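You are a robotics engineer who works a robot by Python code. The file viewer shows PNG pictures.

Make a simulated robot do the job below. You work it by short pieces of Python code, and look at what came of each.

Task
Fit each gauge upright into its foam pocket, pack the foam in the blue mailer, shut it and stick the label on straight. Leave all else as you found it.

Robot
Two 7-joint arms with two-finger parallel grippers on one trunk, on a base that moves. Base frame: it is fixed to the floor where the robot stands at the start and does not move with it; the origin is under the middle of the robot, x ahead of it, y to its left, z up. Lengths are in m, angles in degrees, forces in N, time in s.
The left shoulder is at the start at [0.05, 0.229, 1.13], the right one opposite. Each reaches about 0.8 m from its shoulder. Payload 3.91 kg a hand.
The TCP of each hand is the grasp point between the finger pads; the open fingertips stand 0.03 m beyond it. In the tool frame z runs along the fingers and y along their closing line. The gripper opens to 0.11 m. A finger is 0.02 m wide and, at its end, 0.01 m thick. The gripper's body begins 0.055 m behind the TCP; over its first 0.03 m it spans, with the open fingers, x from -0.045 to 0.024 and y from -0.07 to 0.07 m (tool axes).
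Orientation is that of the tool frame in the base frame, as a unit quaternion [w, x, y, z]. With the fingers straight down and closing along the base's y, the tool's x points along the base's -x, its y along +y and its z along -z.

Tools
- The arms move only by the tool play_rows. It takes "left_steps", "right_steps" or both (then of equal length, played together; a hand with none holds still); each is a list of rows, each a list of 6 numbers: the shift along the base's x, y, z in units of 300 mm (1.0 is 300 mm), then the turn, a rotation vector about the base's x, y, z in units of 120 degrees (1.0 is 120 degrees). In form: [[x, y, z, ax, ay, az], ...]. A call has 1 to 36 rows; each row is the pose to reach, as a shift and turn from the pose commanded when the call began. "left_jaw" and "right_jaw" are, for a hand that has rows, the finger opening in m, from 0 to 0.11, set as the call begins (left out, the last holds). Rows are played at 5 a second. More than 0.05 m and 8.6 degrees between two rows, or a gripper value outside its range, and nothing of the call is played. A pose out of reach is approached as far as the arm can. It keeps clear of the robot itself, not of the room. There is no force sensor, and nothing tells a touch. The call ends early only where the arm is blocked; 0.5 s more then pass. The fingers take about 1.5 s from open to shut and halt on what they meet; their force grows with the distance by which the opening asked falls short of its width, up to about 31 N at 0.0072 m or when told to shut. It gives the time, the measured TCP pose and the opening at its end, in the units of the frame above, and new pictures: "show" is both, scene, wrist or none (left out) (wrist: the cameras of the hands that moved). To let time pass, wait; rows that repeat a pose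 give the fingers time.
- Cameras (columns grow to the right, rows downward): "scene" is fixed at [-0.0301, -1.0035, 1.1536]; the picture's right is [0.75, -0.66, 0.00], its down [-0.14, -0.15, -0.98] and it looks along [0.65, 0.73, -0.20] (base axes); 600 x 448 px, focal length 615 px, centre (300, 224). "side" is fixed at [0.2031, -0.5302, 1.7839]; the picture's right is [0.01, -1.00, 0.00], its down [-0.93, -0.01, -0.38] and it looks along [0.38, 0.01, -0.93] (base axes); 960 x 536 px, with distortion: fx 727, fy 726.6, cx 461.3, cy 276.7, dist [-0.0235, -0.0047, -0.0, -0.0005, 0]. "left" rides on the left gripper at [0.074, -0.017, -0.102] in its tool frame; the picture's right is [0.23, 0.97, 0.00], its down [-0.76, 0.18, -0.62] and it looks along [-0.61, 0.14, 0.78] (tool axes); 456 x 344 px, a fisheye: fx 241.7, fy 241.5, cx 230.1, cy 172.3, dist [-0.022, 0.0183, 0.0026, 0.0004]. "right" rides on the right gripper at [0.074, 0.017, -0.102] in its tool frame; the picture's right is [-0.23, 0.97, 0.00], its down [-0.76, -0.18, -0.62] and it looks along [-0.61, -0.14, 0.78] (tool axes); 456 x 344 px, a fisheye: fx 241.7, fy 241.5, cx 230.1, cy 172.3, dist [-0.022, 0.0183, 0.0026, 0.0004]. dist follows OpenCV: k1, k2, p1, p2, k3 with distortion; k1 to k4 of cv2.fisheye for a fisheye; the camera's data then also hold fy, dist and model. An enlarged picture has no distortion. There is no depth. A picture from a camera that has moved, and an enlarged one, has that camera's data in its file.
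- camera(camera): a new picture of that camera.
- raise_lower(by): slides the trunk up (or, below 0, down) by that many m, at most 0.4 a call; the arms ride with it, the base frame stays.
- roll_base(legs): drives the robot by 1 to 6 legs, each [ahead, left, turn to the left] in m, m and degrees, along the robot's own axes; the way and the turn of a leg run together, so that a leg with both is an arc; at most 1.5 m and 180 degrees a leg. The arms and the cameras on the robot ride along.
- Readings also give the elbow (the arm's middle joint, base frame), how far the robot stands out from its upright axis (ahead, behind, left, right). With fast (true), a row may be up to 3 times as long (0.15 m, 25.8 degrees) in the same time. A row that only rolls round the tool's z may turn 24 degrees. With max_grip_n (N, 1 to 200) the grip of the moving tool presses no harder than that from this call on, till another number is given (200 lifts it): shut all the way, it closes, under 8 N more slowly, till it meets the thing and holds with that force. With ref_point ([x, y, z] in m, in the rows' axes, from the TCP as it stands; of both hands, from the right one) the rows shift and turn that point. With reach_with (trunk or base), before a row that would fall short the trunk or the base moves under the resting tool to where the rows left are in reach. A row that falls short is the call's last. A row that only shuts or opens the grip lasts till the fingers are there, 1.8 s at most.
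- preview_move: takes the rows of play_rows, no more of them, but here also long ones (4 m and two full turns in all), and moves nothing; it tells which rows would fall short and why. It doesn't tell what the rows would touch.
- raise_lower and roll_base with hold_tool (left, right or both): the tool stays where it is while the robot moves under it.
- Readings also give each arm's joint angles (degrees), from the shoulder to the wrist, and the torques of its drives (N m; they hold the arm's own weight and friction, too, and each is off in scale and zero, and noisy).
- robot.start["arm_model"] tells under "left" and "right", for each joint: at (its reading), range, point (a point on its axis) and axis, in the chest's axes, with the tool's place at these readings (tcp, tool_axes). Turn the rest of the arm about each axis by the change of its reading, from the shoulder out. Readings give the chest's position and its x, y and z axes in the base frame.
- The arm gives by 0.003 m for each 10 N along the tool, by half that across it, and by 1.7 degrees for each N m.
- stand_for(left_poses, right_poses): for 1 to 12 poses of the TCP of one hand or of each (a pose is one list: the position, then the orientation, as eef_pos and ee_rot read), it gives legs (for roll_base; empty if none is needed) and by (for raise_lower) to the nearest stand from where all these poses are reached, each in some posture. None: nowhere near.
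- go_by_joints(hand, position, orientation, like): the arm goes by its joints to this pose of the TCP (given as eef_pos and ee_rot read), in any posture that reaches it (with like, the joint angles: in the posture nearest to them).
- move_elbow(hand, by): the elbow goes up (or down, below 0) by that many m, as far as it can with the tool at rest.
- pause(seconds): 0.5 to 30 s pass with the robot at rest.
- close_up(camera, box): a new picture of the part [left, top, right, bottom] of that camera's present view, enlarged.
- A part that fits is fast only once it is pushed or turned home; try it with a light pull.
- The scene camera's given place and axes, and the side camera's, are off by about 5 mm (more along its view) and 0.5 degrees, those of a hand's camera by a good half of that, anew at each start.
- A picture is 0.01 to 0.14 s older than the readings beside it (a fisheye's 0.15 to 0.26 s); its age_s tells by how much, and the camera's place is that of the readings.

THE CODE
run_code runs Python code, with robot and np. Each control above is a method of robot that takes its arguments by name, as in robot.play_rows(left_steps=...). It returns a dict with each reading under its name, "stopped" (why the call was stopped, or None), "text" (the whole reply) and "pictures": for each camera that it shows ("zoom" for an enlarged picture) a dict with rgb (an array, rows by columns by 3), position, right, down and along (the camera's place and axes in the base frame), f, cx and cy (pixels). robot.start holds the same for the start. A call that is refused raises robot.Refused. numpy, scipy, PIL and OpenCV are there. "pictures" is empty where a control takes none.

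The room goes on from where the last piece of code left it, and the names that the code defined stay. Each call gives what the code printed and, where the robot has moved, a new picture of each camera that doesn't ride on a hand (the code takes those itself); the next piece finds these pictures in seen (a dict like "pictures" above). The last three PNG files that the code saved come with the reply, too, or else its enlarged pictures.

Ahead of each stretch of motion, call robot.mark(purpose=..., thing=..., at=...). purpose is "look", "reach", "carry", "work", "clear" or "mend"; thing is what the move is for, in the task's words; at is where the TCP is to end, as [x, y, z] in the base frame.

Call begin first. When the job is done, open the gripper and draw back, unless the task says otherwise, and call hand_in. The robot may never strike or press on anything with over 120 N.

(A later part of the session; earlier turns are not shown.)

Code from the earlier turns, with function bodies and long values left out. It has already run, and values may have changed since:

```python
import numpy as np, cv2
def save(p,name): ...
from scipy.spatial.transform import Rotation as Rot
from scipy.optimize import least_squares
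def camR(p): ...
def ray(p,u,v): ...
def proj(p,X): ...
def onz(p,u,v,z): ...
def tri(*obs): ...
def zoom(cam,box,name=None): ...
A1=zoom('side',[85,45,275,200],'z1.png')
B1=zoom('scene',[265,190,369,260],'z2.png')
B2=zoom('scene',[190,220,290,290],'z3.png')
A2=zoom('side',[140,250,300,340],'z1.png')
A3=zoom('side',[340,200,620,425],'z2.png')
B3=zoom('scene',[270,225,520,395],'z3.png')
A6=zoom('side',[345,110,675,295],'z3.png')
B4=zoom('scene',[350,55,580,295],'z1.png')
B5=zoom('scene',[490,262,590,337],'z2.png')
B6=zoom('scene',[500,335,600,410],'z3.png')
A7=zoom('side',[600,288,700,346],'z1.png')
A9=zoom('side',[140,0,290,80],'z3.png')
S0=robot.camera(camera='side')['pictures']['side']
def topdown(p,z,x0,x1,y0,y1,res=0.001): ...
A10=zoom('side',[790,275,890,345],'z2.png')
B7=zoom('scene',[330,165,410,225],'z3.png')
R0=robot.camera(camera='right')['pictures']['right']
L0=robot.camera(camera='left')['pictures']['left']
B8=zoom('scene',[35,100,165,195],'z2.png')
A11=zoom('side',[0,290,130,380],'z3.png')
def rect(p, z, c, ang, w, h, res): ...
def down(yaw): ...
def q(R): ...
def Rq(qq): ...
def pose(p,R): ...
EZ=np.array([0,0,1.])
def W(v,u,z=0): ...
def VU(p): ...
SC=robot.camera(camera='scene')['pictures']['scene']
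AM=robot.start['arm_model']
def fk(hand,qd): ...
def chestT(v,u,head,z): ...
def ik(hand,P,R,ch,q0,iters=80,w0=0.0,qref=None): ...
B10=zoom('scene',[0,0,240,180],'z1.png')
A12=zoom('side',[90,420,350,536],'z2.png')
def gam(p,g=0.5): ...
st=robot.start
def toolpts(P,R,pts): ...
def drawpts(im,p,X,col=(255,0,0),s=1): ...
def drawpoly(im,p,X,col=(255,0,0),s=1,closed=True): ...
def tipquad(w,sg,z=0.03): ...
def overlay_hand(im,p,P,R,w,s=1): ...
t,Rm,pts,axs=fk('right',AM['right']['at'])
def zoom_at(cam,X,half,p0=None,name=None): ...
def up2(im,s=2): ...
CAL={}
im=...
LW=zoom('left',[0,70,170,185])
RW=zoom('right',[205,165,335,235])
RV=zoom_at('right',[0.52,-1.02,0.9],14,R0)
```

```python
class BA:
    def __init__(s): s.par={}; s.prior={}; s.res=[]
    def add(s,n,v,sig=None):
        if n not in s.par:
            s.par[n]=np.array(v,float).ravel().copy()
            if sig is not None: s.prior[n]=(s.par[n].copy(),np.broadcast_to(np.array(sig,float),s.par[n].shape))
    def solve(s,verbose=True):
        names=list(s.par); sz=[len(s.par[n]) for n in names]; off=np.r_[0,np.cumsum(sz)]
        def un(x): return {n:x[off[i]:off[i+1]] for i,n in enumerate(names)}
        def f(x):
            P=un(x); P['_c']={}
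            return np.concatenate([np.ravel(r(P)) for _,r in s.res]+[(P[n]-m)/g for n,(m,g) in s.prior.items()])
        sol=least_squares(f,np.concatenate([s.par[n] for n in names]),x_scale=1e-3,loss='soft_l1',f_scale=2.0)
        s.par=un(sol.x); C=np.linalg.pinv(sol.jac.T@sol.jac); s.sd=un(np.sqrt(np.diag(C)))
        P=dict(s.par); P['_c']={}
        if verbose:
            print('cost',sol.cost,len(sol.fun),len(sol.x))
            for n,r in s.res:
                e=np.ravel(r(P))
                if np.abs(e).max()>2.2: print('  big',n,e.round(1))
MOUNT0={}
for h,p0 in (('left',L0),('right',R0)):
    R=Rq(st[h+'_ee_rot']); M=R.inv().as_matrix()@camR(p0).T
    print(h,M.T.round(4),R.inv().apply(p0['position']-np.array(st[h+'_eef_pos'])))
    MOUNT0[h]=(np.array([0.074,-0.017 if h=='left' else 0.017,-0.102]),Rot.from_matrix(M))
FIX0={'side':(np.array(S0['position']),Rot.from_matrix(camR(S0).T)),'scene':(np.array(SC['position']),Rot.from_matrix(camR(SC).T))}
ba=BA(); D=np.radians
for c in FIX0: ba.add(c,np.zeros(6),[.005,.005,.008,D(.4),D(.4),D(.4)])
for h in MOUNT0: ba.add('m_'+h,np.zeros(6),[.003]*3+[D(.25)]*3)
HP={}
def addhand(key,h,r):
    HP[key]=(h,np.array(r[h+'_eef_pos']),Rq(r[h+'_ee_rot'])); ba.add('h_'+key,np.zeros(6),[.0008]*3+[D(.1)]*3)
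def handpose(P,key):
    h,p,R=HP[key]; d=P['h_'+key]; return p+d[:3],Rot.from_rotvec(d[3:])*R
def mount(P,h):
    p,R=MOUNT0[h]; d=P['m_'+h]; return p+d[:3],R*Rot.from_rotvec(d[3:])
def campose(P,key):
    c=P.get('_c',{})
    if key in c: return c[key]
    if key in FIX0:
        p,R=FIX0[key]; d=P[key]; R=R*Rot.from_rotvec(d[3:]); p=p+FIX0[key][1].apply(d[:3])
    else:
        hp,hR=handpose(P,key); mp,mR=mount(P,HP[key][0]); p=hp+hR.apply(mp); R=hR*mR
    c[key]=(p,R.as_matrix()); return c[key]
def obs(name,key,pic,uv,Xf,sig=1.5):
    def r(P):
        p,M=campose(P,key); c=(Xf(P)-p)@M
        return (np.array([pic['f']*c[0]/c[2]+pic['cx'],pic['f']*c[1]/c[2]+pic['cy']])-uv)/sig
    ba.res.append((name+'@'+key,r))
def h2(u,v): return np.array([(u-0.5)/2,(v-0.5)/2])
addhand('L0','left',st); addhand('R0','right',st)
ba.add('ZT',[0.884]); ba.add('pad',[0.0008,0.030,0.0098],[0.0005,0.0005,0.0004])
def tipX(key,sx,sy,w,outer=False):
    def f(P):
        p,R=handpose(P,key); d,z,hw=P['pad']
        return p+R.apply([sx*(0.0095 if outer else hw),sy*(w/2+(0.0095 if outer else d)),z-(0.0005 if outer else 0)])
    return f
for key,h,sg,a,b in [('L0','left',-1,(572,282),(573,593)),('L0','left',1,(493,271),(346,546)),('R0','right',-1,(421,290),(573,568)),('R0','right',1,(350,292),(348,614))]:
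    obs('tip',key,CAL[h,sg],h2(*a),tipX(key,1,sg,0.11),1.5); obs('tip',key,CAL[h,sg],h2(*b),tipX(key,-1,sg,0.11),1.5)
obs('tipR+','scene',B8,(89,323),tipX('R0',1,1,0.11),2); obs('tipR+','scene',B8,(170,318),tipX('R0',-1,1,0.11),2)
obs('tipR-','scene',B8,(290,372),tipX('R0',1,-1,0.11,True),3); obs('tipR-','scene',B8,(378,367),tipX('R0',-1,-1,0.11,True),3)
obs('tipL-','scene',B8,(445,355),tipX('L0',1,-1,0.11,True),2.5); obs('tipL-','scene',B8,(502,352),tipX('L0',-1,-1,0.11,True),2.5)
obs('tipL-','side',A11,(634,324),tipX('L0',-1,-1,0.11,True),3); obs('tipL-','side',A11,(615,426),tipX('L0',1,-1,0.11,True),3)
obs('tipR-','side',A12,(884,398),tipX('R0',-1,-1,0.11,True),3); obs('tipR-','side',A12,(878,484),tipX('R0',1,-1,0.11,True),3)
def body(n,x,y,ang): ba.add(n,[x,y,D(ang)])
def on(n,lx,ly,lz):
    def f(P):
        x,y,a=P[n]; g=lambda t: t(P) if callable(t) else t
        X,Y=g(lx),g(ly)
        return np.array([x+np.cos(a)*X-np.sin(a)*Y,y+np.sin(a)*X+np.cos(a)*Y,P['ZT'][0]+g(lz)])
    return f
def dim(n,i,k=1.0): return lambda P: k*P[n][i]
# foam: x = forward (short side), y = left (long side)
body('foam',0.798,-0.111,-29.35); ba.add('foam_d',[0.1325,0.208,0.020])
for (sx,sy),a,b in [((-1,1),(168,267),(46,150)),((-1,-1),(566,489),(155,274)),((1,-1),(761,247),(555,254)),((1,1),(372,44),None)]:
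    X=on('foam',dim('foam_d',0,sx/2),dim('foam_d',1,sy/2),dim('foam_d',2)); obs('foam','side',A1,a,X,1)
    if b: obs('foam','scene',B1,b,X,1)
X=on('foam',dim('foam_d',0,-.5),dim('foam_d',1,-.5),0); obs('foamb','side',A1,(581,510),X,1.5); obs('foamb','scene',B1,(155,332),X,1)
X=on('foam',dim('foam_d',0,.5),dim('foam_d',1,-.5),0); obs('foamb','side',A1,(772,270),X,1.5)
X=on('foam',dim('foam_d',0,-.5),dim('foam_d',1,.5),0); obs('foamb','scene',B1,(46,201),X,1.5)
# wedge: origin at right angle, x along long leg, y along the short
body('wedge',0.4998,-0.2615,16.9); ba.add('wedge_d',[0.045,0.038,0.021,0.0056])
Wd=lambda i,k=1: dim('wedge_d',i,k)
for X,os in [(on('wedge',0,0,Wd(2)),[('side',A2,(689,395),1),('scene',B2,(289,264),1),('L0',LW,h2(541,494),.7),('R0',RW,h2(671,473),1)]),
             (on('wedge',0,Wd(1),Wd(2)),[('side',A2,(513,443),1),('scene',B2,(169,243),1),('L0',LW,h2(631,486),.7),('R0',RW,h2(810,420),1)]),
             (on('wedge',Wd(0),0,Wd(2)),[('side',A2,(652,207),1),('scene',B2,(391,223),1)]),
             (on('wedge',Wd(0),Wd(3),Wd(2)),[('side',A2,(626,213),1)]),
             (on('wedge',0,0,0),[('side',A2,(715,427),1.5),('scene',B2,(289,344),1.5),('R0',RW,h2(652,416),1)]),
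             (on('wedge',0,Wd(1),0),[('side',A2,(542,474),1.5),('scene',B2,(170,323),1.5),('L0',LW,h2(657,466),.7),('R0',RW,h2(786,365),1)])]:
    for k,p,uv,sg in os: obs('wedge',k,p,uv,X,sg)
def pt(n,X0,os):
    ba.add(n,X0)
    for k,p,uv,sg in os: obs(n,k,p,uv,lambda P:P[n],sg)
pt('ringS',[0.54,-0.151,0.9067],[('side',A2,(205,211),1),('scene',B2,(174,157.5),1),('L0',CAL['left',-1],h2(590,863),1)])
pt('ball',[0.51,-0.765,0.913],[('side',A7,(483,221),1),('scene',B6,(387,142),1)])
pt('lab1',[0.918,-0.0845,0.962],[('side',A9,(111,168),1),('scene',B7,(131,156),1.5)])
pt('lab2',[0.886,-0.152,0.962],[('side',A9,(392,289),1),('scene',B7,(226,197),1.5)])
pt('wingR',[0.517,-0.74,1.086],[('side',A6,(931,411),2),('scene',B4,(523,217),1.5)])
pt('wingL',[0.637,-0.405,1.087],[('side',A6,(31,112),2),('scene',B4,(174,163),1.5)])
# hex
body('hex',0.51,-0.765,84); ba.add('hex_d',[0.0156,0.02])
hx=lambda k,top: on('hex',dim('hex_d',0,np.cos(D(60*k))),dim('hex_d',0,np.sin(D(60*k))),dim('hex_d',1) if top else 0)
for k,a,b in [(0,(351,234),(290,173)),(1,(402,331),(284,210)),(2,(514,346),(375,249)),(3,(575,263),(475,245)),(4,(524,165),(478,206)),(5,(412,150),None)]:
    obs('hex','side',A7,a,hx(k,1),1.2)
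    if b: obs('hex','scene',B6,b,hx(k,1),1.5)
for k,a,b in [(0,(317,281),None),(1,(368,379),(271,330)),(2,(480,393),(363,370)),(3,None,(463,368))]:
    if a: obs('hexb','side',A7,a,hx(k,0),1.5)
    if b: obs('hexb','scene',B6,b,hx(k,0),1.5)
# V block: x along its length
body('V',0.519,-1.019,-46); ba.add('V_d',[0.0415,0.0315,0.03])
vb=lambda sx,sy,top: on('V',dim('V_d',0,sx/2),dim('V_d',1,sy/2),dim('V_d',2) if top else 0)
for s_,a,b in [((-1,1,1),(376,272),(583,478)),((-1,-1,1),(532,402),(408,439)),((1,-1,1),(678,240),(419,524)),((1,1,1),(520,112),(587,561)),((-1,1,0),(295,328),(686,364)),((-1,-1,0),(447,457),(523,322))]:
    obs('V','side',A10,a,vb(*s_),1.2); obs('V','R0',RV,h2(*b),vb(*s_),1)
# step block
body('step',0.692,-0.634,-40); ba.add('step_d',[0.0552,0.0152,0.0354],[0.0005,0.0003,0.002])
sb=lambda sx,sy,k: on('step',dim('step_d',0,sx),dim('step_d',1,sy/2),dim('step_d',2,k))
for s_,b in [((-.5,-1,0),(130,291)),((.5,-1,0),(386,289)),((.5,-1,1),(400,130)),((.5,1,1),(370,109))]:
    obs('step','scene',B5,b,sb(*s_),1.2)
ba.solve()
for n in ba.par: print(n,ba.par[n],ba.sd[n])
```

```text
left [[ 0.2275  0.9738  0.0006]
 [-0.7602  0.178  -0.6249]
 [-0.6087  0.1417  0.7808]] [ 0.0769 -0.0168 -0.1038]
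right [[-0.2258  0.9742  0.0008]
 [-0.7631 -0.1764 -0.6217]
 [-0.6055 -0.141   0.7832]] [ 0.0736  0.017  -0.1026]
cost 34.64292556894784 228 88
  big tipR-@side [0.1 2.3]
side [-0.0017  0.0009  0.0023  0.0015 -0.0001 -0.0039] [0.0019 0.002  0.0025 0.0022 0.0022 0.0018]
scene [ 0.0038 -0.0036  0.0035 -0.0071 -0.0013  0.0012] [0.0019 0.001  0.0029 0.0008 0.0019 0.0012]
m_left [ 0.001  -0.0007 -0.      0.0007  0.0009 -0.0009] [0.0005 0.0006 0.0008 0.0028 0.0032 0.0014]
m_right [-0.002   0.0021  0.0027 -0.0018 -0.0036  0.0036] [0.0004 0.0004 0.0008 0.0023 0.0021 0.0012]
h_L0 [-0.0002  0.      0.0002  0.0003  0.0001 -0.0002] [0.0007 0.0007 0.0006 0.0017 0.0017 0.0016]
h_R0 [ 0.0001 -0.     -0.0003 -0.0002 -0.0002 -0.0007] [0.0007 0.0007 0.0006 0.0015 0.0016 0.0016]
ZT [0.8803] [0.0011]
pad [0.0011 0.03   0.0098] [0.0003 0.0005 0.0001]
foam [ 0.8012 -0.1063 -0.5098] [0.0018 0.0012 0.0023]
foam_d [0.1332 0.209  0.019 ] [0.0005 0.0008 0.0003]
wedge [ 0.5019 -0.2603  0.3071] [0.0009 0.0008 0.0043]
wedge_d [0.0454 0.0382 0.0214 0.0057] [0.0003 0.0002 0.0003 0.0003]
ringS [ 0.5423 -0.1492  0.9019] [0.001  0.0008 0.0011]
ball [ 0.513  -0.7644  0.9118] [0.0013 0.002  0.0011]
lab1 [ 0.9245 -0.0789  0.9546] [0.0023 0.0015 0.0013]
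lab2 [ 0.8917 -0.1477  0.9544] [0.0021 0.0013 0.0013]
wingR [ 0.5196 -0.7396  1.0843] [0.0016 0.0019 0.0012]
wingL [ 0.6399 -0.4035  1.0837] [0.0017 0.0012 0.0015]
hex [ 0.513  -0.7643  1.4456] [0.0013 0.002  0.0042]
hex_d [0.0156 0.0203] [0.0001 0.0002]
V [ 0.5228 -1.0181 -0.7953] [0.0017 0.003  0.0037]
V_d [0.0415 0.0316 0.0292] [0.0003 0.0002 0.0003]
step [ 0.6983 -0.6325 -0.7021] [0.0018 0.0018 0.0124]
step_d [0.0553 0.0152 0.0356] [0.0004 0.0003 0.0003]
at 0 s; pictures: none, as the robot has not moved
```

```python
def setpose(pic,p,M):
    o=dict(pic); o['position']=np.array(p); o['right'],o['down'],o['along']=M[:,0].copy(),M[:,1].copy(),M[:,2].copy(); return o
def fix(pic,key):
    P=dict(ba.par); P['_c']={}; return setpose(pic,*campose(P,key))
def fixh(pic,h,P,R):
    mp,mR=mount(ba.par,h); return setpose(pic,np.array(P)+R.apply(mp),(R*mR).as_matrix())
ZT=float(ba.par['ZT'][0]); ZF=ZT+float(ba.par['foam_d'][2])
fx,fy,fa=ba.par['foam']
im,fn=rect(fix(A1,'side'),ZF,[fx,fy],np.degrees(fa),0.24,0.16,0.0002); save(gam(im,0.6),'z1.png')
print('FL top',tri((fix(A3,'side'),180,311),(fix(B3,'scene'),18,76)))
print('FR top',tri((fix(A3,'side'),660,489),(fix(B3,'scene'),235,226)))
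print('BR top',tri((fix(A3,'side'),760,194),(fix(B3,'scene'),579,177)))
print('BL top in',tri((fix(A3,'side'),318,43),(fix(B3,'scene'),286,52)))
print('BL floor in',tri((fix(A3,'side'),326,101),(fix(B3,'scene'),279,171)))
im,fnb=rect(fix(A3,'side'),0.9545,[0.502,-0.545],-19.8,0.29,0.2,0.0002); save(gam(im,0.6),'z2.png')
```

```text
FL top (array([ 0.4683, -0.3975,  0.9548]), [0.0, 0.0])
FR top (array([ 0.3829, -0.6349,  0.9549]), [0.0003, 0.0003])
BR top (array([ 0.5371, -0.6917,  0.9549]), [0.0009, 0.0009])
BL top in (array([ 0.6183, -0.4599,  0.9556]), [0.0004, 0.0004])
BL floor in (array([ 0.6169, -0.4595,  0.8838]), [0.0012, 0.0012])
at 0 s; pictures: z1.png, z2.png
```

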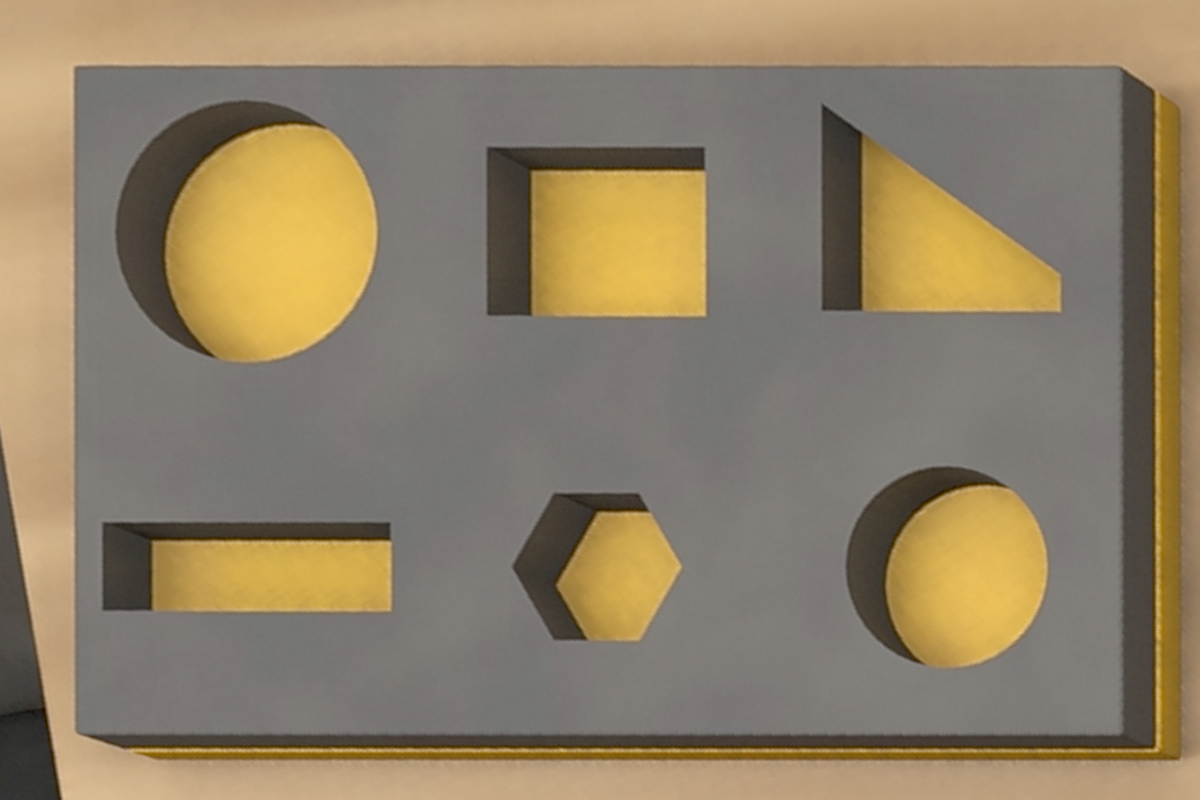

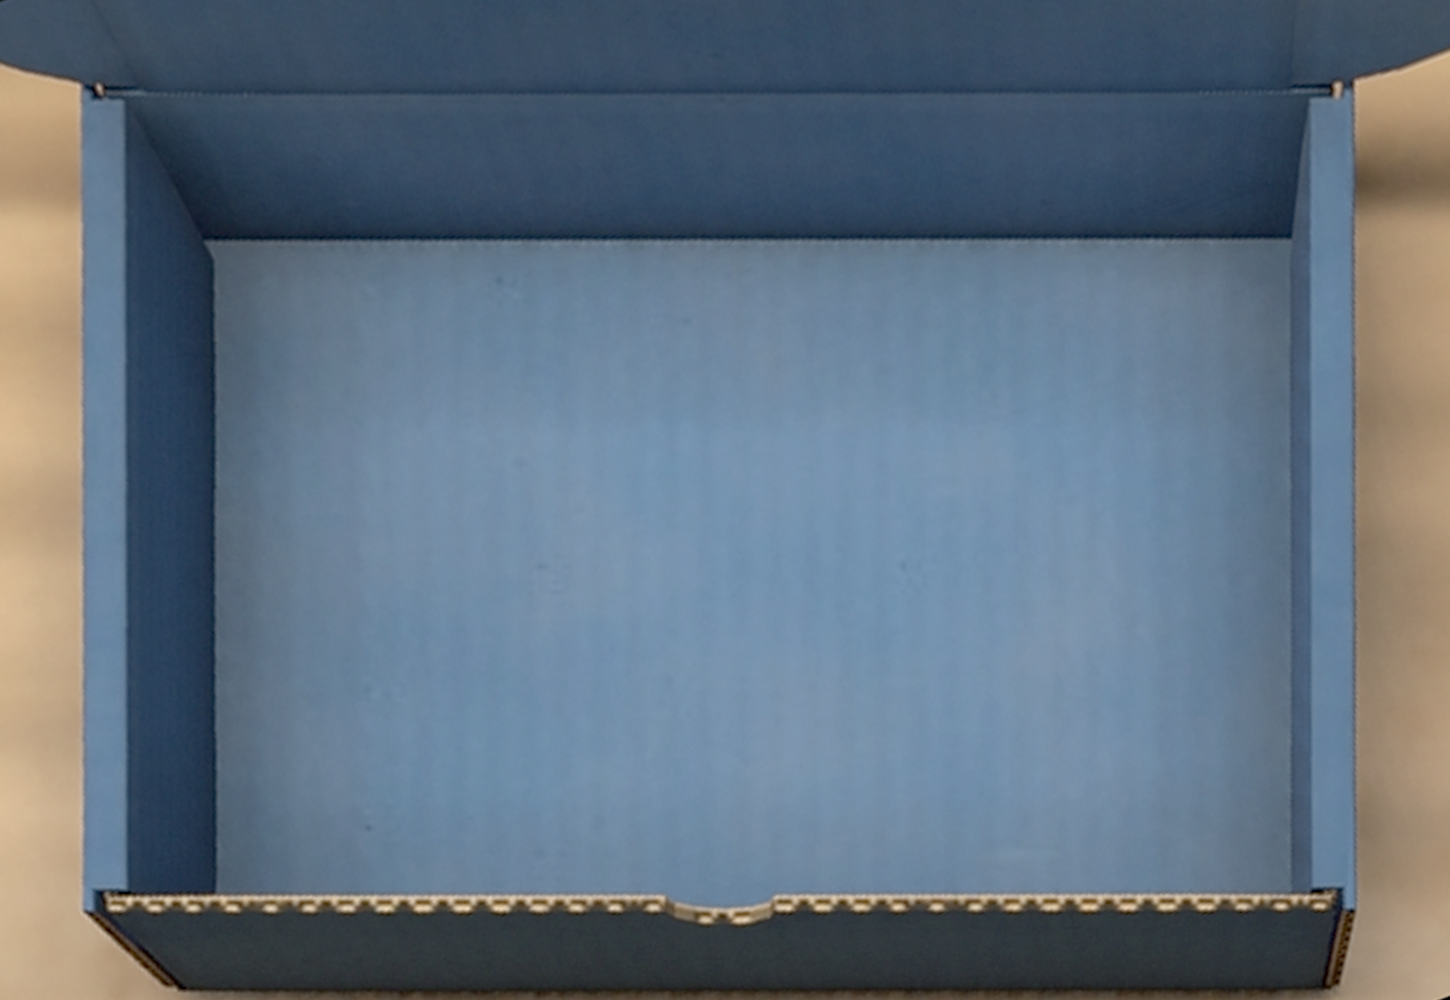

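```python
def Rz(a): return Rot.from_euler('z',a,degrees=True)
def hv(a): return np.array([np.cos(D(a)),np.sin(D(a)),0.])
def grasp_rot(yaw,lean):
    # yaw: heading opposite to the camera side; lean>0 tips the wrist towards the camera side
    return down(yaw)*Rot.from_euler('y',-lean,degrees=True)
print(grasp_rot(0,20).apply([0,0,-1]))
BOX=dict(c=np.array([0.502,-0.545,0])+0.0012*hv(-19.8)+0.0011*hv(70.2),a=-19.8)
def BW(x,y,z): return BOX['c']+x*hv(BOX['a'])+y*hv(BOX['a']+90)+z*EZ
def lid_cloud():
    P=[]
    for y in np.arange(-0.18,0.181,0.01):
        ay=abs(y)
        if ay<=0.115: z0,z1=0.955,1.183
        else: t=(ay-0.115)/0.065; z0,z1=0.96+0.064*t**1.6,1.107-0.023*t
        for z in np.linspace(z0,z1,max(2,int((z1-z0)/0.012))): P.append(BW(0.082,y,z))
    for x in np.arange(-0.08,0.081,0.01):
        for y in (-0.127,0.127): P.append(BW(x,y,0.955))
    for y in np.arange(-0.12,0.121,0.01): P.append(BW(-0.083,y,0.955))
    return np.array(P)
CLOUD=lid_cloud()
def segd(C,a,b):
    ab=b-a; t=np.clip((C-a)@ab/(ab@ab),0,1); return np.linalg.norm(C-a-t[:,None]*ab,axis=1).min()
def boxd(Cl,lo,hi): return np.linalg.norm(np.maximum(np.maximum(np.array(lo)-Cl,Cl-np.array(hi)),0),axis=1).min()
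def hand_clear(hand,P,R,w,C):
    Cl=R.inv().apply(C-P); cy=-0.017 if hand=='left' else 0.017
    return dict(fing=boxd(Cl,[-.012,-w/2-.015,-.055],[.012,w/2+.015,.03]),body=boxd(Cl,[-.045,-max(.05,w/2+.015),-.115],[.024,max(.05,w/2+.015),-.055]),
      neck=segd(Cl,np.array([0,0,-.12]),np.array([0,0,-.19]))-0.04,cam=min(segd(Cl,np.array([.074,cy,-.105]),np.array([.09,cy,-.125]))-0.025,segd(Cl,np.array([.09,cy,-.125]),np.array([0,0,-.13]))-0.015))
def arm_clear(pts,C):
    ax=np.cross(pts[5]-pts[3],pts[6]-pts[5]); ax/=np.linalg.norm(ax)+1e-9
    return dict(upper=segd(C,pts[1],pts[3])-0.05,fore=segd(C,pts[3],pts[5])-0.045,wrist=segd(C,pts[5]-0.02*ax,pts[5]+0.02*ax)-0.05)
rng=np.random.default_rng(0)
def ik_all(hand,P,R,ch,n=12):
    rg=np.array(AM[hand]['range']); out=[]
    seeds=[AM[hand]['at']]+[rng.uniform(rg[:,0],rg[:,1])*0.8 for _ in range(n)]
    for s_ in seeds:
        qq,e,pts=ik(hand,P,R,ch,s_)
        if e<5e-4: out.append((qq,pts))
    return out
sx,sy,sa=ba.par['step']; sa=np.degrees(sa)
def tcp_for(c,zlow,yaw,lean,xoff=0.0):
    # TCP so that the lowest pad corner is at zlow and the gripped patch is centred on c
    R=grasp_rot(yaw,lean); l=D(abs(lean)); tipc=np.array([c[0],c[1],zlow+0.01*np.sin(l)])
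    sh=-np.sign(lean)*min(0.006,abs(lean)/25*0.004)*hv(yaw)*(-1)
    return tipc+sh+xoff*hv(yaw)-R.apply([0,0,0.03]),R
import time as _t; t0=_t.time()
for lean in (0,15,25,35):
    P,R=tcp_for([sx,sy],ZT+0.013,sa-90,lean)
    print('lean',lean,P,{k:round(v,3) for k,v in hand_clear('left',P,R,0.075,CLOUD).items()})
    for (v,u,hd) in [(0.28,-0.25,-20),(0.28,-0.2,-30),(0.30,-0.3,-10)]:
        for z in (1.13,1.25):
            sol=ik_all('left',P,R,chestT(v,u,-19.6+hd,z),8)
            if sol:
                cl=[min(arm_clear(p_,CLOUD).values()) for _,p_ in sol]; i=int(np.argmax(cl))
                print('  ',v,u,hd,z,len(sol),np.round(cl,3),sol[i][0].round(0),VU(sol[i][1][3]).round(2))
            else: print('  ',v,u,hd,z,'none')
print(_t.time()-t0)
```

```text
[-0.342   0.      0.9397]
lean 0 [ 0.6983 -0.6325  0.9233] {'fing': np.float64(0.078), 'body': np.float64(0.066), 'neck': np.float64(0.091), 'cam': np.float64(0.116)}
   0.28 -0.25 -20 1.13 1 [-0.042] [  74.   10.  -59.   55. -119.  103.  127.] [ 0.7  -0.12  1.06]
   0.28 -0.25 -20 1.25 1 [-0.026] [ 64.   7. -60.  47.  54. -90. -57.] [ 0.68 -0.13  1.12]
   0.28 -0.2 -30 1.13 4 [ 0.001 -0.039 -0.012 -0.037] [ 108.   14. -134.   61.  127.  -68.  -49.] [ 0.72 -0.12  1.21]
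   0.28 -0.2 -30 1.25 3 [-0.039 -0.042  0.003] [  93.   12. -133.   53.  121.  -60.  -49.] [ 0.73 -0.14  1.25]
   0.3 -0.3 -10 1.13 1 [-0.014] [ 90.   8. -94.  57.  92. -87. -52.] [ 0.7  -0.12  1.13]
   0.3 -0.3 -10 1.25 5 [-0.038 -0.025 -0.024 -0.043 -0.041] [  85.    2. -114.   49.  103.  -69.  -56.] [ 0.69 -0.14  1.22]
lean 15 [ 0.7018 -0.6284  0.9249] {'fing': np.float64(0.082), 'body': np.float64(0.074), 'neck': np.float64(0.104), 'cam': np.float64(0.127)}
   0.28 -0.25 -20 1.13 5 [-0.015  0.019 -0.005 -0.041 -0.012] [  95.   20. -105.   60.  113.  -72.  -56.] [ 0.71 -0.07  1.15]
   0.28 -0.25 -20 1.25 3 [-0.042 -0.039 -0.006] [  65.   15.  -64.   52. -108.   81.  119.] [ 0.69 -0.09  1.13]
   0.28 -0.2 -30 1.13 4 [-0.004  0.041  0.039  0.   ] [ 107.   24. -128.   66.  131.  -61.  -55.] [ 0.74 -0.07  1.2 ]
   0.28 -0.2 -30 1.25 6 [ 0.03  -0.041  0.038  0.045  0.042  0.005] [  80.   26. -101.   59.  103.  -63.  -52.] [ 0.74 -0.06  1.2 ]
   0.3 -0.3 -10 1.13 3 [-0.041 -0.028 -0.037] [ 75.  12. -64.  59.  78. -93. -57.] [ 0.69 -0.09  1.06]
   0.3 -0.3 -10 1.25 5 [-0.012  0.014 -0.041 -0.007  0.009] [ 77.  11. -95.  51. -81.  69. 117.] [ 0.69 -0.1   1.18]
lean 25 [ 0.7039 -0.6259  0.9247] {'fing': np.float64(0.084), 'body': np.float64(0.079), 'neck': np.float64(0.112), 'cam': np.float64(0.132)}
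   0.28 -0.25 -20 1.13 2 [-0.04  0.02] [ 90.  25. -97.  61. -65.  70. 120.] [ 0.72 -0.04  1.13]
   0.28 -0.25 -20 1.25 2 [ 0.03  -0.015] [ 75.  21. -91.  52. 107. -64. -67.] [ 0.71 -0.06  1.17]
   0.28 -0.2 -30 1.13 4 [-0.037 -0.002 -0.04  -0.042] [  58.   21.  -31.   68.   63. -100.  -54.] [ 0.71 -0.07  0.99]
   0.28 -0.2 -30 1.25 6 [ 0.005 -0.034 -0.04   0.048 -0.029  0.058] [  92.   25. -129.   60.  -38.   46.  109.] [ 0.75 -0.07  1.25]
   0.3 -0.3 -10 1.13 2 [-0.006 -0.04 ] [ 79.  18. -76.  60. -82.  82. 119.] [ 0.69 -0.06  1.08]
   0.3 -0.3 -10 1.25 3 [-0.033 -0.002 -0.013] [ 67.  13. -72.  50. -92.  75. 110.] [ 0.68 -0.08  1.13]
lean 35 [ 0.7058 -0.6237  0.9236] {'fing': np.float64(0.086), 'body': np.float64(0.084), 'neck': np.float64(0.119), 'cam': np.float64(0.137)}
   0.28 -0.25 -20 1.13 5 [ 0.044 -0.009 -0.044  0.004  0.044] [ 109.   17. -145.   61.   -4.   54.   90.] [ 0.7  -0.08  1.21]
   0.28 -0.25 -20 1.25 5 [ 0.014 -0.024 -0.041 -0.044  0.048] [  92.   14. -144.   50.   -3.   50.   82.] [ 0.71 -0.1   1.24]
   0.28 -0.2 -30 1.13 4 [ 0.053 -0.01   0.01  -0.039] [ 87.  39. -95.  69. -60.  63. 120.] [ 0.75 -0.    1.12]
   0.28 -0.2 -30 1.25 5 [ 0.03   0.028  0.05   0.06  -0.035] [  79.   33. -104.   59.  129.  -51.  -73.] [ 0.74 -0.03  1.19]
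   0.3 -0.3 -10 1.13 3 [-0.022  0.006  0.035] [ 108.   10. -143.   59.   -4.   58.   86.] [ 0.69 -0.09  1.21]
   0.3 -0.3 -10 1.25 3 [-0.042 -0.03  -0.027] [ 56.   9. -45.  47.  75. -83. -79.] [ 0.66 -0.09  1.09]
9.254098653793335
at 0 s; pictures: none, as the robot has not moved
```

```python
for v in (0.85,0.9,0.95,1.0,1.05,1.1,1.2):
    r=robot.stand_for(left_poses=[pose(W(v,-0.05,0.93),down(-19.6))],right_poses=[pose(W(v,-0.5,0.93),down(-19.6))])
    lg=r.get('legs'); print(v,r['text'].replace('\n',' '), VU(lg[0][:2]) if lg else None)
```

```text
0.85 legs: [[0.225, -0.3, 0.0], [0.0, 0.0, -15.0]] by: 0.0 [ 0.3126 -0.2071  0.    ]
0.9 legs: [[0.225, -0.3, 0.0], [0.0, 0.0, -15.0]] by: 0.0 [ 0.3126 -0.2071  0.    ]
0.95 legs: None by: None None
1.0 legs: None by: None None
1.05 legs: None by: None None
1.1 legs: None by: None None
1.2 legs: None by: None None
at 0 s; pictures: scene, side
```

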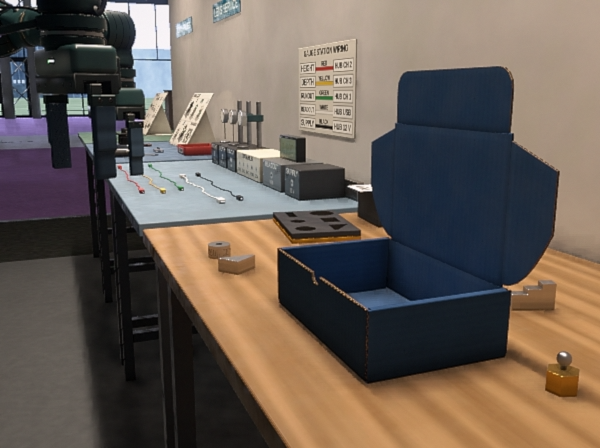

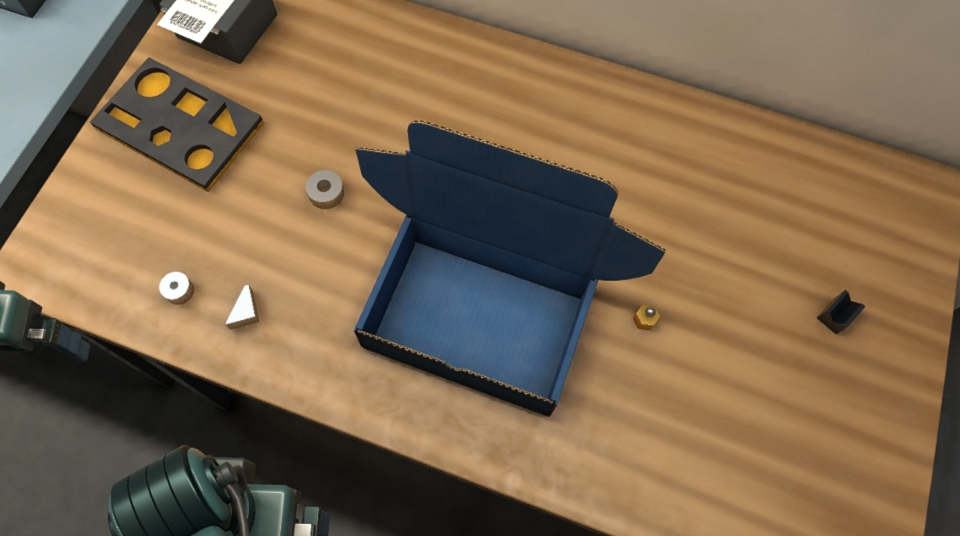

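```python
found=set(); t0=_t.time()
for hd in (-25,-10,0,10,25):
  for ub in (-0.4,-0.28,-0.1,0.02):
    for vb_ in (0.33,0.36):
        c,Rc=chestT(vb_,ub,-19.6+hd,0.93)
        r=robot.stand_for(left_poses=[pose(c+Rc@[0.62,0.23,0],down(-19.6+hd))],right_poses=[pose(c+Rc@[0.62,-0.23,0],down(-19.6+hd))])
        lg=r.get('legs')
        if lg:
            x=VU(lg[0][:2]); h_=sum(l[2] for l in lg)+19.6
            found.add((round(x[0],3),round(x[1],3),round(h_,1)))
    if _t.time()-t0>100: break
for f_ in sorted(found,key=lambda a:(a[2],a[0])): print(f_)
print(_t.time()-t0, r['text'])
```

```text
(np.float64(0.313), np.float64(-0.207), -10.4)
(np.float64(0.317), np.float64(-0.444), -10.4)
(np.float64(0.287), np.float64(-0.136), 19.6)
12.031532526016235 legs: None
by: None
at 0 s; pictures: scene, side
```

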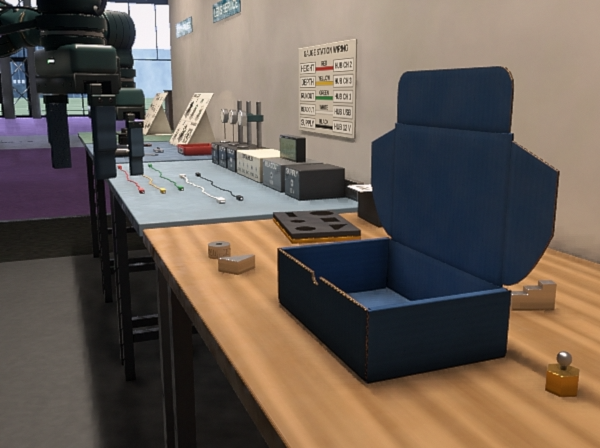

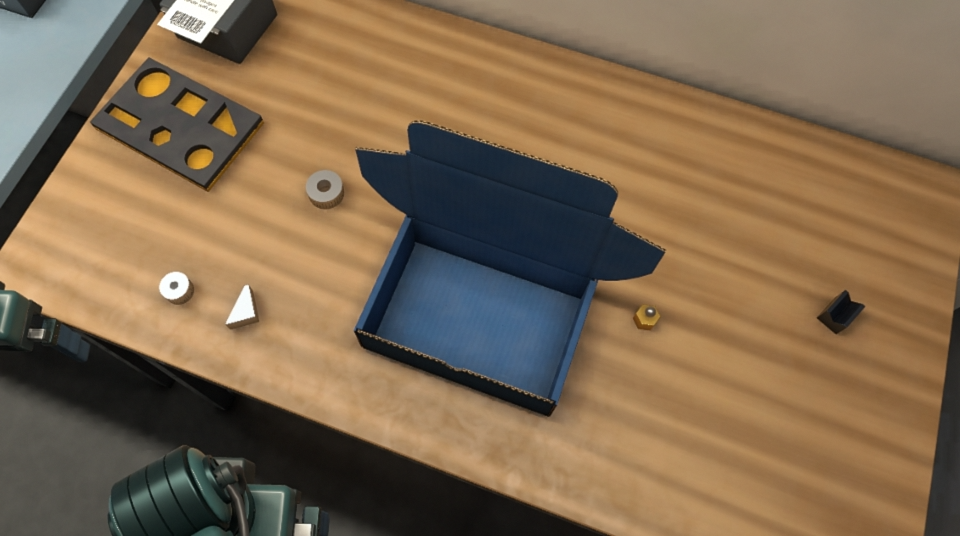

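```python
def swivel_scan(hand,P,R,ch,q0,n=14):
    qq,e,pts=ik(hand,P,R,ch,q0,200)
    if e>5e-4: return []
    out=[(qq,pts)]
    for sg in (1,-1):
        qc=qq.copy(); prev=None
        for k in range(n):
            t,Rm,p_,axs=fk(hand,qc); J=np.vstack([np.cross(axs,t-p_).T,0.3*axs.T]); nv=np.linalg.svd(J)[2][-1]
            ev=sum(nv[i]*np.cross(axs[i],p_[3]-p_[i]) for i in range(3))
            if prev is None: nv=nv*np.sign(ev[2])*sg
            elif nv@prev<0: nv=-nv
            prev=nv
            qn,e,pts=ik(hand,P,R,ch,qc+nv*14)
            if e>5e-4 or np.abs(qn-qc).max()<1: break
            qc=qn; out.append((qc,pts))
    return sorted(out,key=lambda a:a[1][3][2])
vx,vy,va=ba.par['V']; va=np.degrees(va)
for (v,u,hd,z) in [(0.30,-0.28,-15,1.13),(0.295,-0.24,-18,1.13),(0.295,-0.24,-18,1.2),(0.29,-0.22,-20,1.18)]:
    ch=chestT(v,u,-19.6+hd,z)
    for lean in (-35,-42):
        P,R=tcp_for([sx,sy],ZT+0.013,sa+90,lean)
        sol=swivel_scan('left',P,R,ch,[95,20,-110,60,-50,60,-50])
        print(v,u,hd,z,lean,[(round(p_[3][2],2),round(min(arm_clear(p_,CLOUD).values()),3)) for _,p_ in sol if p_[3][2]>1.08], sol[-1][0].round(0) if sol else None)
    for lean in (15,20,25):
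        P,R=tcp_for([vx,vy],ZT+0.013,va,lean); c,Rc=ch
        print('    V',lean,round(np.linalg.norm(P-R.apply([0,0,0.19])-(c+Rc@[0.05,-0.229,0])),3),end='')
    print()
```

```text
0.3 -0.28 -15 1.13 -35 [(np.float64(1.09), np.float64(0.028)), (np.float64(1.12), np.float64(0.03)), (np.float64(1.14), np.float64(0.033)), (np.float64(1.16), np.float64(0.036)), (np.float64(1.17), np.float64(0.039)), (np.float64(1.19), np.float64(0.042)), (np.float64(1.21), np.float64(0.045)), (np.float64(1.22), np.float64(0.047))] [ 110.   15. -145.   64.   -3.   54.  -92.]
0.3 -0.28 -15 1.13 -42 [(np.float64(1.1), np.float64(0.039)), (np.float64(1.12), np.float64(0.039)), (np.float64(1.14), np.float64(0.04)), (np.float64(1.16), np.float64(0.041)), (np.float64(1.17), np.float64(0.042)), (np.float64(1.19), np.float64(0.043)), (np.float64(1.2), np.float64(0.044)), (np.float64(1.21), np.float64(0.044))] [ 108.   17. -145.   63.    4.   55. -100.]
    V 15 0.554    V 20 0.537    V 25 0.52
0.295 -0.24 -18 1.13 -35 [(np.float64(1.1), np.float64(0.035)), (np.float64(1.12), np.float64(0.037)), (np.float64(1.14), np.float64(0.039)), (np.float64(1.15), np.float64(0.041)), (np.float64(1.17), np.float64(0.043)), (np.float64(1.19), np.float64(0.045)), (np.float64(1.2), np.float64(0.047)), (np.float64(1.21), np.float64(0.048))] [ 109.   13. -145.   62.   -3.   53.  -90.]
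0.295 -0.24 -18 1.13 -42 [(np.float64(1.1), np.float64(0.046)), (np.float64(1.12), np.float64(0.046)), (np.float64(1.14), np.float64(0.047)), (np.float64(1.15), np.float64(0.047)), (np.float64(1.17), np.float64(0.047)), (np.float64(1.19), np.float64(0.047)), (np.float64(1.2), np.float64(0.047)), (np.float64(1.2), np.float64(0.047))] [ 107.   15. -145.   61.    5.   54.  -97.]
    V 15 0.588    V 20 0.571    V 25 0.554
0.295 -0.24 -18 1.2 -35 [(np.float64(1.09), np.float64(0.022)), (np.float64(1.11), np.float64(0.027)), (np.float64(1.13), np.float64(0.033)), (np.float64(1.15), np.float64(0.038)), (np.float64(1.17), np.float64(0.043)), (np.float64(1.18), np.float64(0.047)), (np.float64(1.2), np.float64(0.051)), (np.float64(1.21), np.float64(0.055)), (np.float64(1.23), np.float64(0.057)), (np.float64(1.24), np.float64(0.057))] [ 100.   12. -145.   57.   -2.   49.  -94.]
0.295 -0.24 -18 1.2 -42 [(np.float64(1.1), np.float64(0.034)), (np.float64(1.11), np.float64(0.038)), (np.float64(1.13), np.float64(0.041)), (np.float64(1.15), np.float64(0.044)), (np.float64(1.17), np.float64(0.047)), (np.float64(1.18), np.float64(0.05)), (np.float64(1.2), np.float64(0.052)), (np.float64(1.21), np.float64(0.054)), (np.float64(1.22), np.float64(0.055)), (np.float64(1.23), np.float64(0.056))] [  98.   14. -145.   56.    6.   51. -103.]
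    V 15 0.595    V 20 0.578    V 25 0.563
0.29 -0.22 -20 1.18 -35 [(np.float64(1.08), np.float64(0.026)), (np.float64(1.1), np.float64(0.031)), (np.float64(1.12), np.float64(0.035)), (np.float64(1.14), np.float64(0.039)), (np.float64(1.16), np.float64(0.043)), (np.float64(1.17), np.float64(0.046)), (np.float64(1.19), np.float64(0.05)), (np.float64(1.21), np.float64(0.052)), (np.float64(1.22), np.float64(0.055)), (np.float64(1.23), np.float64(0.056))] [ 102.   12. -145.   57.   -2.   50.  -92.]
0.29 -0.22 -20 1.18 -42 [(np.float64(1.09), np.float64(0.04)), (np.float64(1.11), np.float64(0.042)), (np.float64(1.12), np.float64(0.045)), (np.float64(1.14), np.float64(0.047)), (np.float64(1.16), np.float64(0.049)), (np.float64(1.17), np.float64(0.05)), (np.float64(1.19), np.float64(0.052)), (np.float64(1.2), np.float64(0.053)), (np.float64(1.21), np.float64(0.054)), (np.float64(1.22), np.float64(0.054))] [ 100.   14. -145.   56.    6.   52. -100.]
    V 15 0.614    V 20 0.597    V 25 0.581
at 0 s; pictures: none, as the robot has not moved
```

```python
from scipy.spatial.transform import Slerp
CUR=dict(st); CMD={}
def upd(r):
    for k in r:
        if k not in('pictures','text'): CUR[k]=r[k]
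    return r
def meas(h): return np.array(CUR[h+'_eef_pos']),Rq(CUR[h+'_ee_rot'])
def sync(*hs):
    for h in hs or ('left','right'): CMD[h]=meas(h)
sync()
def chest(): return np.array(CUR['chest position']),np.array(CUR['chest axes']).T
def dense(wps,blend=0.04,n=40):
    # polyline through (P,R) waypoints with rounded corners
    def lerp(a,b,t): return a[0]+(b[0]-a[0])*t, Rot.from_rotvec((b[1]*a[1].inv()).as_rotvec()*t)*a[1]
    def cost(a,b): return max(np.linalg.norm(b[0]-a[0]),(b[1]*a[1].inv()).magnitude()*0.32,1e-9)
    wps=[(np.array(w[0],float),w[1]) for w in wps]; out=[wps[0]]; s=wps[0]
    bl=list(blend) if np.ndim(blend) else [blend]*len(wps)
    for i in range(1,len(wps)):
        if i<len(wps)-1:
            b=bl[i-1]; ta=min(0.5,b/cost(wps[i-1],wps[i])); tb=min(0.5,b/cost(wps[i],wps[i+1]))
            A=lerp(wps[i-1],wps[i],1-ta); B=lerp(wps[i],wps[i+1],tb)
            out+=[lerp(s,A,t) for t in np.linspace(0,1,n)[1:]]
            out+=[lerp(lerp(A,wps[i],t),lerp(wps[i],B,t),t) for t in np.linspace(0,1,n//2)[1:]]; s=B
        else: out+=[lerp(s,wps[i],t) for t in np.linspace(0,1,n)[1:]]
    return out
def sample(path,step=0.042,ang=7.5,N=None,ease=3):
    P=np.array([p for p,_ in path]); Rs=Rot.concatenate([r for _,r in path])
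    c=np.r_[0,np.cumsum(np.maximum(np.linalg.norm(np.diff(P,axis=0),axis=1)/step,np.degrees((Rs[1:]*Rs[:-1].inv()).magnitude())/ang)+1e-7)]
    def prof(N): k=np.arange(1,N+1); return np.minimum(1,np.minimum(k,N+1-k)/(ease+0.0))
    if N is None:
        N=1
        while prof(N).sum()<c[-1]: N+=1
    s=np.minimum(np.cumsum(prof(N))/prof(N).sum()*c[-1],c[-1]); Ri=Slerp(c,Rs)(s)
    return [(np.array([np.interp(t,c,P[:,j]) for j in range(3)]),Ri[i]) for i,t in enumerate(s)]
def plan(h,wps,blend=0.04,**k): return sample(dense([CMD[h]]+list(wps),blend),**k)
def rows(h,traj):
    P0,R0_=CMD[h]; return [[float(a) for a in np.r_[(p-P0)/0.3,np.degrees((R*R0_.inv()).as_rotvec())/120]] for p,R in traj]
def sim(h,traj,w=0.11,C=None,ch=None,q0=None,verbose=True):
    C=CLOUD if C is None else C; ch=ch or chest(); qq=CUR[h+'_joint angles'] if q0 is None else q0; worst={}; emax=0; Q=[]
    for i,(p,R) in enumerate(traj):
        qq,e,pts=ik(h,p,R,ch,qq); emax=max(emax,e); Q.append(qq)
        for k,v in {**hand_clear(h,p,R,w,C),**arm_clear(pts,C)}.items():
            if k not in worst or v<worst[k][0]: worst[k]=(round(float(v),3),i)
    Q=np.array(Q)
    if verbose: print(h,len(traj),'rows; ik err %.4f'%emax,worst,'\n  qmin',Q.min(0).round(0),'qmax',Q.max(0).round(0),'end',qq.round(0),'elbow',VU(pts[3]).round(3))
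    return qq
def preview(**tr):
    r=robot.preview_move(**{h+'_steps':rows(h,t) for h,t in tr.items()}); print('preview:',r['text'][:600]); return r
def report(hs=('left','right')):
    for h in hs:
        p,R=meas(h); print(h,'pos',p,'err mm',((p-CMD[h][0])*1000).round(1),'rot err',np.degrees((R*CMD[h][1].inv()).as_rotvec()).round(2),'w',CUR[h+'_width'],'\n   q',CUR[h+'_joint angles'],'elbow vu',VU(CUR[h+'_elbow']).round(3),'\n   tau',CUR[h+'_joint torques'])
    print('t',CUR['time'],'chest',CUR['chest position'],'base',CUR['robot x, y, heading'])
def play(left=None,right=None,lj=None,rj=None,**kw):
    tr={h:list(t) for h,t in (('left',left),('right',right)) if t is not None}; N=max(len(t) for t in tr.values())
    for t in tr.values(): t+= [t[-1]]*(N-len(t))
    for i in range(0,N,36):
        a={h+'_steps':rows(h,t[i:i+36]) for h,t in tr.items()}
        if lj is not None: a['left_jaw']=float(lj)
        if rj is not None: a['right_jaw']=float(rj)
        r=upd(robot.play_rows(**a,**kw))
        for h,t in tr.items(): CMD[h]=t[i:i+36][-1]
        if r['stopped'] or 'short' in r['text']: print('!!',r['text']); break
    report(tr.keys()); return r
def base_now(): x,y,h=CUR['robot x, y, heading']; return np.array([x,y,0]),h
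def leg_to(v,u,hd):
    p,h=base_now(); d=Rz(-h).apply(W(v,u)-p); th=-19.6+hd-h
    k=1 if abs(th)<1e-3 else D(th)/(2*np.sin(D(th)/2)); a=Rz(-th/2).apply(d)*k
    return [float(a[0]),float(a[1]),float(th)]
def roll(legs,**kw):
    r=upd(robot.roll_base(legs=legs,**kw)); sync(); p,h=base_now(); print('stopped',r['stopped'],'base vu',VU(p),'hd',h+19.6); return r
STB=(0.295,-0.26,-17)
cB,RB=chestT(STB[0],STB[1],-19.6+STB[2],0)
Pw=W(0.70,-0.01,1.06); Prel=RB.T@(Pw-cB); print(Prel)
tr=plan('left',[(Prel,down(0+36.6))]); sim('left',tr); preview(left=tr)
robot.mark(purpose='reach',thing='large ring gauge',at=[0.694,-0.332,0.925])
r=play(left=tr,lj=0.075)
print(r['text'])
print(leg_to(0.19,-0.23,-17))
```

```text
[0.3142 0.3575 1.06  ]
left 13 rows; ik err 0.0000 {'fing': (0.294, 0), 'body': (0.323, 0), 'neck': (0.38, 0), 'cam': (0.389, 0), 'upper': (0.675, 0), 'fore': (0.41, 0), 'wrist': (0.4, 0)} 
  qmin [ 117.    6. -111.   87.  -73.   83. -101.] qmax [ 135.   84. -101.  126.  -63.  106.  -91.] end [ 135.   84. -111.  125.  -73.  106. -101.] elbow [-0.095  0.535  1.159]
preview: every row is in reach
left pos [0.3125 0.3581 1.0611] err mm [-1.7  0.6  1.1] rot err [-0.22 -0.07 -0.13] w 0.0748 
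   q [130.5, 84.9, -106.2, 125.1, -72.8, 107.4, -101.1] elbow vu [-0.094  0.536  1.157] 
   tau [4.92, -5.78, 5.86, -1.54, 0.22, 0.07, 0.01]
t 3.0 chest [-0.0006, -0.0004, 1.1301] base [0.0016, 0.0017, 0.2]
time: 3.0
left_eef_pos: [0.3125, 0.3581, 1.0611]
left_ee_rot: [0.0, -0.313, 0.95, -0.002]
left_width: 0.0748
left_joint angles: [130.5, 84.9, -106.2, 125.1, -72.8, 107.4, -101.1]
left_joint torques: [4.92, -5.78, 5.86, -1.54, 0.22, 0.07, 0.01]
left_elbow: [0.0908, 0.5362, 1.1572]
right_eef_pos: [0.2396, -0.3407, 1.0986]
right_ee_rot: [0.001, 0.0, 1.0, 0.0]
right_width: 0.1101
right_joint angles: [31.7, 124.3, -7.8, 134.8, 129.8, -87.9, 31.9]
right_joint torques: [2.26, 6.53, 3.97, -3.34, 0.04, -0.02, -0.19]
right_elbow: [-0.0245, -0.488, 1.2875]
left joints allow a turn about the tool's z of: [70.0, -270.0]
trunk travel left (down, up): [-0.35, 0.153]
robot x, y, heading: [0.0016, 0.0017, 0.2]
stands out: [0.365, 0.295, 0.599, 0.561]
chest position: [-0.0006, -0.0004, 1.1301]
chest axes: [[1.0, 0.0, 0.0], [0.0, 1.0, -0.0001], [0.0, 0.0001, 1.0]]
[0.1865244890058954, -0.2408059578243301, -36.800000000000004]
at 3 s; pictures: scene, side
```

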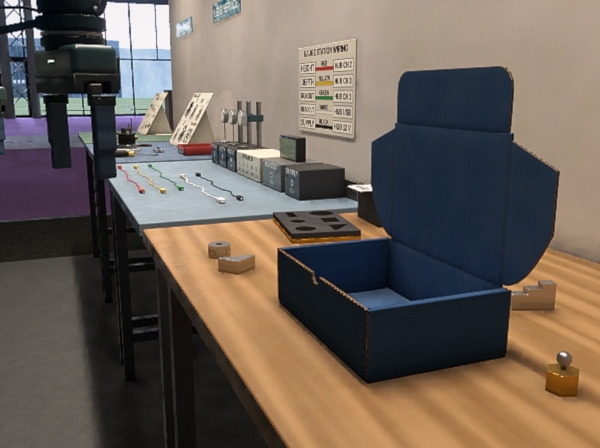

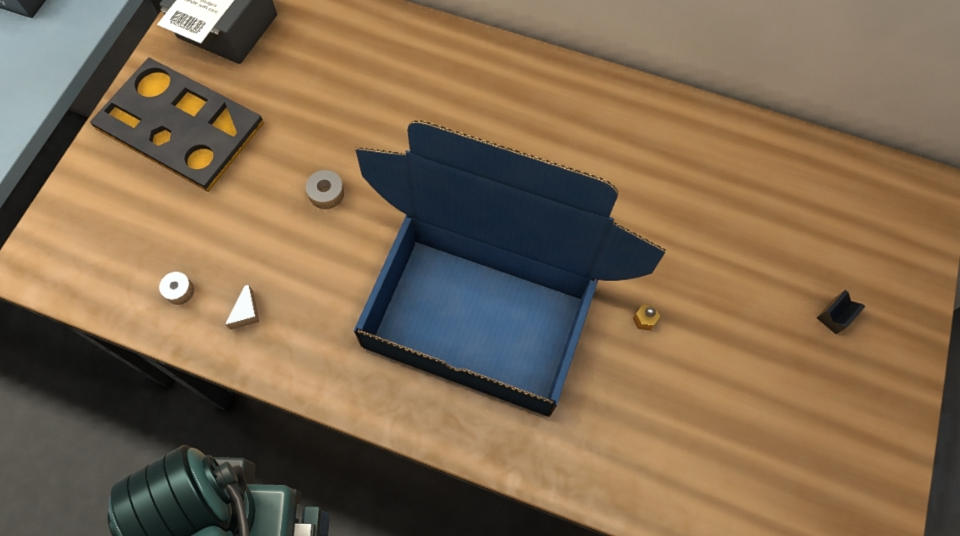

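```python
p=robot.camera(camera='side')['pictures']['side']; print({k:v for k,v in p.items() if k!='rgb'}); save(p,'z1.png')
print(proj(p,[[0.2396,-0.3407,1.29],[0.2396,-0.3407,1.07]]))
p=zoom('side',[90,420,350,536],'z2.png')
```

```text
{'position': array([ 0.2031, -0.5302,  1.7839]), 'right': array([ 0.0135, -0.9999,  0.    ]), 'down': array([-0.9267, -0.0125, -0.3756]), 'along': array([ 0.3755,  0.0051, -0.9268]), 'f': 727.0, 'cx': 461.3, 'cy': 276.7, 'fy': 726.6, 'dist': array([-0.0235, -0.0047, -0.    , -0.0005,  0.    ]), 'model': 'radial', 'age_s': 0.02}
[[172.126  504.9697]
 [258.9913 524.772 ]]
at 3 s; pictures: z1.png, z2.png
```

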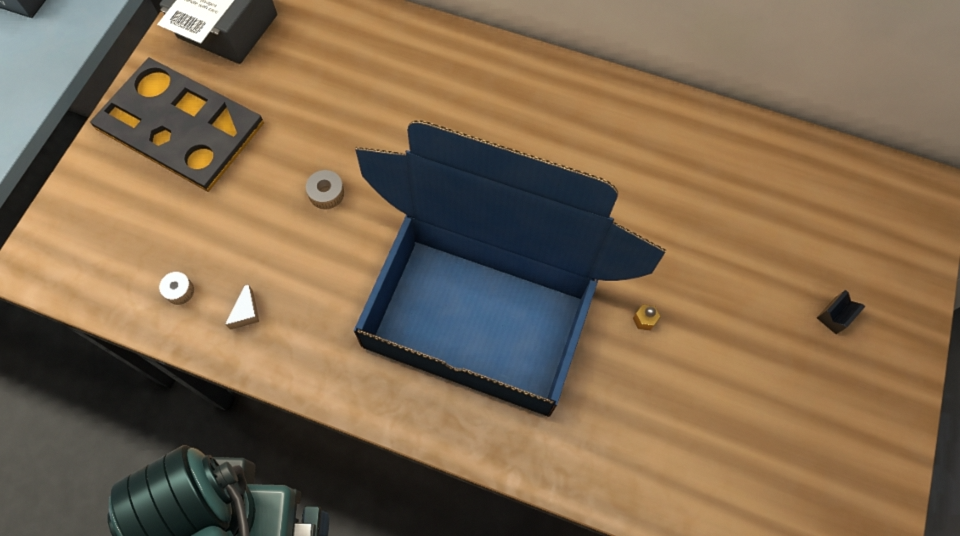

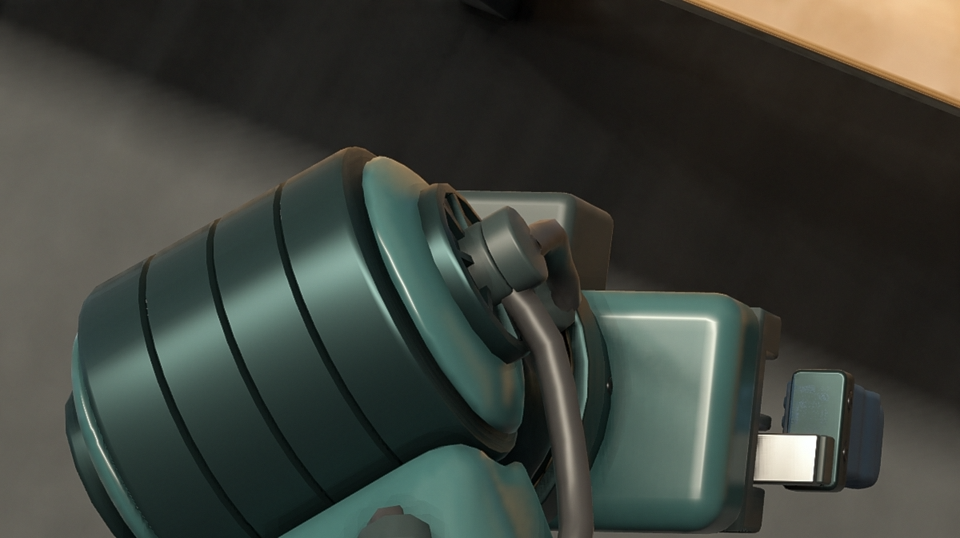

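```python
robot.mark(purpose='reach',thing='large ring gauge',at=[0.694,-0.332,0.925])
r=roll([leg_to(0.20,-0.23,-17)])
print(r['text'])
```

```text
stopped None base vu [ 0.1981 -0.2296  0.    ] hd -16.199999999999996
time: 6.0
left_eef_pos: [0.571, -0.1783, 1.0612]
left_ee_rot: [0.0, -0.006, 1.0, 0.001]
left_width: 0.0748
left_joint angles: [130.5, 84.8, -106.2, 125.2, -72.8, 107.5, -100.9]
left_joint torques: [5.5, -5.09, 6.13, -2.06, 0.34, 0.02, -0.07]
left_elbow: [0.4972, 0.1003, 1.1545]
right_eef_pos: [0.1029, -0.7008, 1.0986]
right_ee_rot: [0.0, 0.308, 0.951, 0.001]
right_width: 0.1101
right_joint angles: [31.7, 124.3, -7.8, 134.8, 129.8, -87.9, 31.9]
right_joint torques: [2.45, 6.15, 3.72, -3.32, 0.06, 0.0, -0.21]
right_elbow: [-0.1967, -0.6643, 1.2861]
trunk travel left (down, up): [-0.349, 0.154]
robot x, y, heading: [0.1096, -0.2827, -35.8]
stands out: [0.365, 0.295, 0.599, 0.562]
chest position: [0.1093, -0.2853, 1.1292]
chest axes: [[0.8101, -0.5862, -0.0001], [0.5862, 0.8101, 0.0002], [0.0, -0.0002, 1.0]]
at 6 s; pictures: scene, side
```

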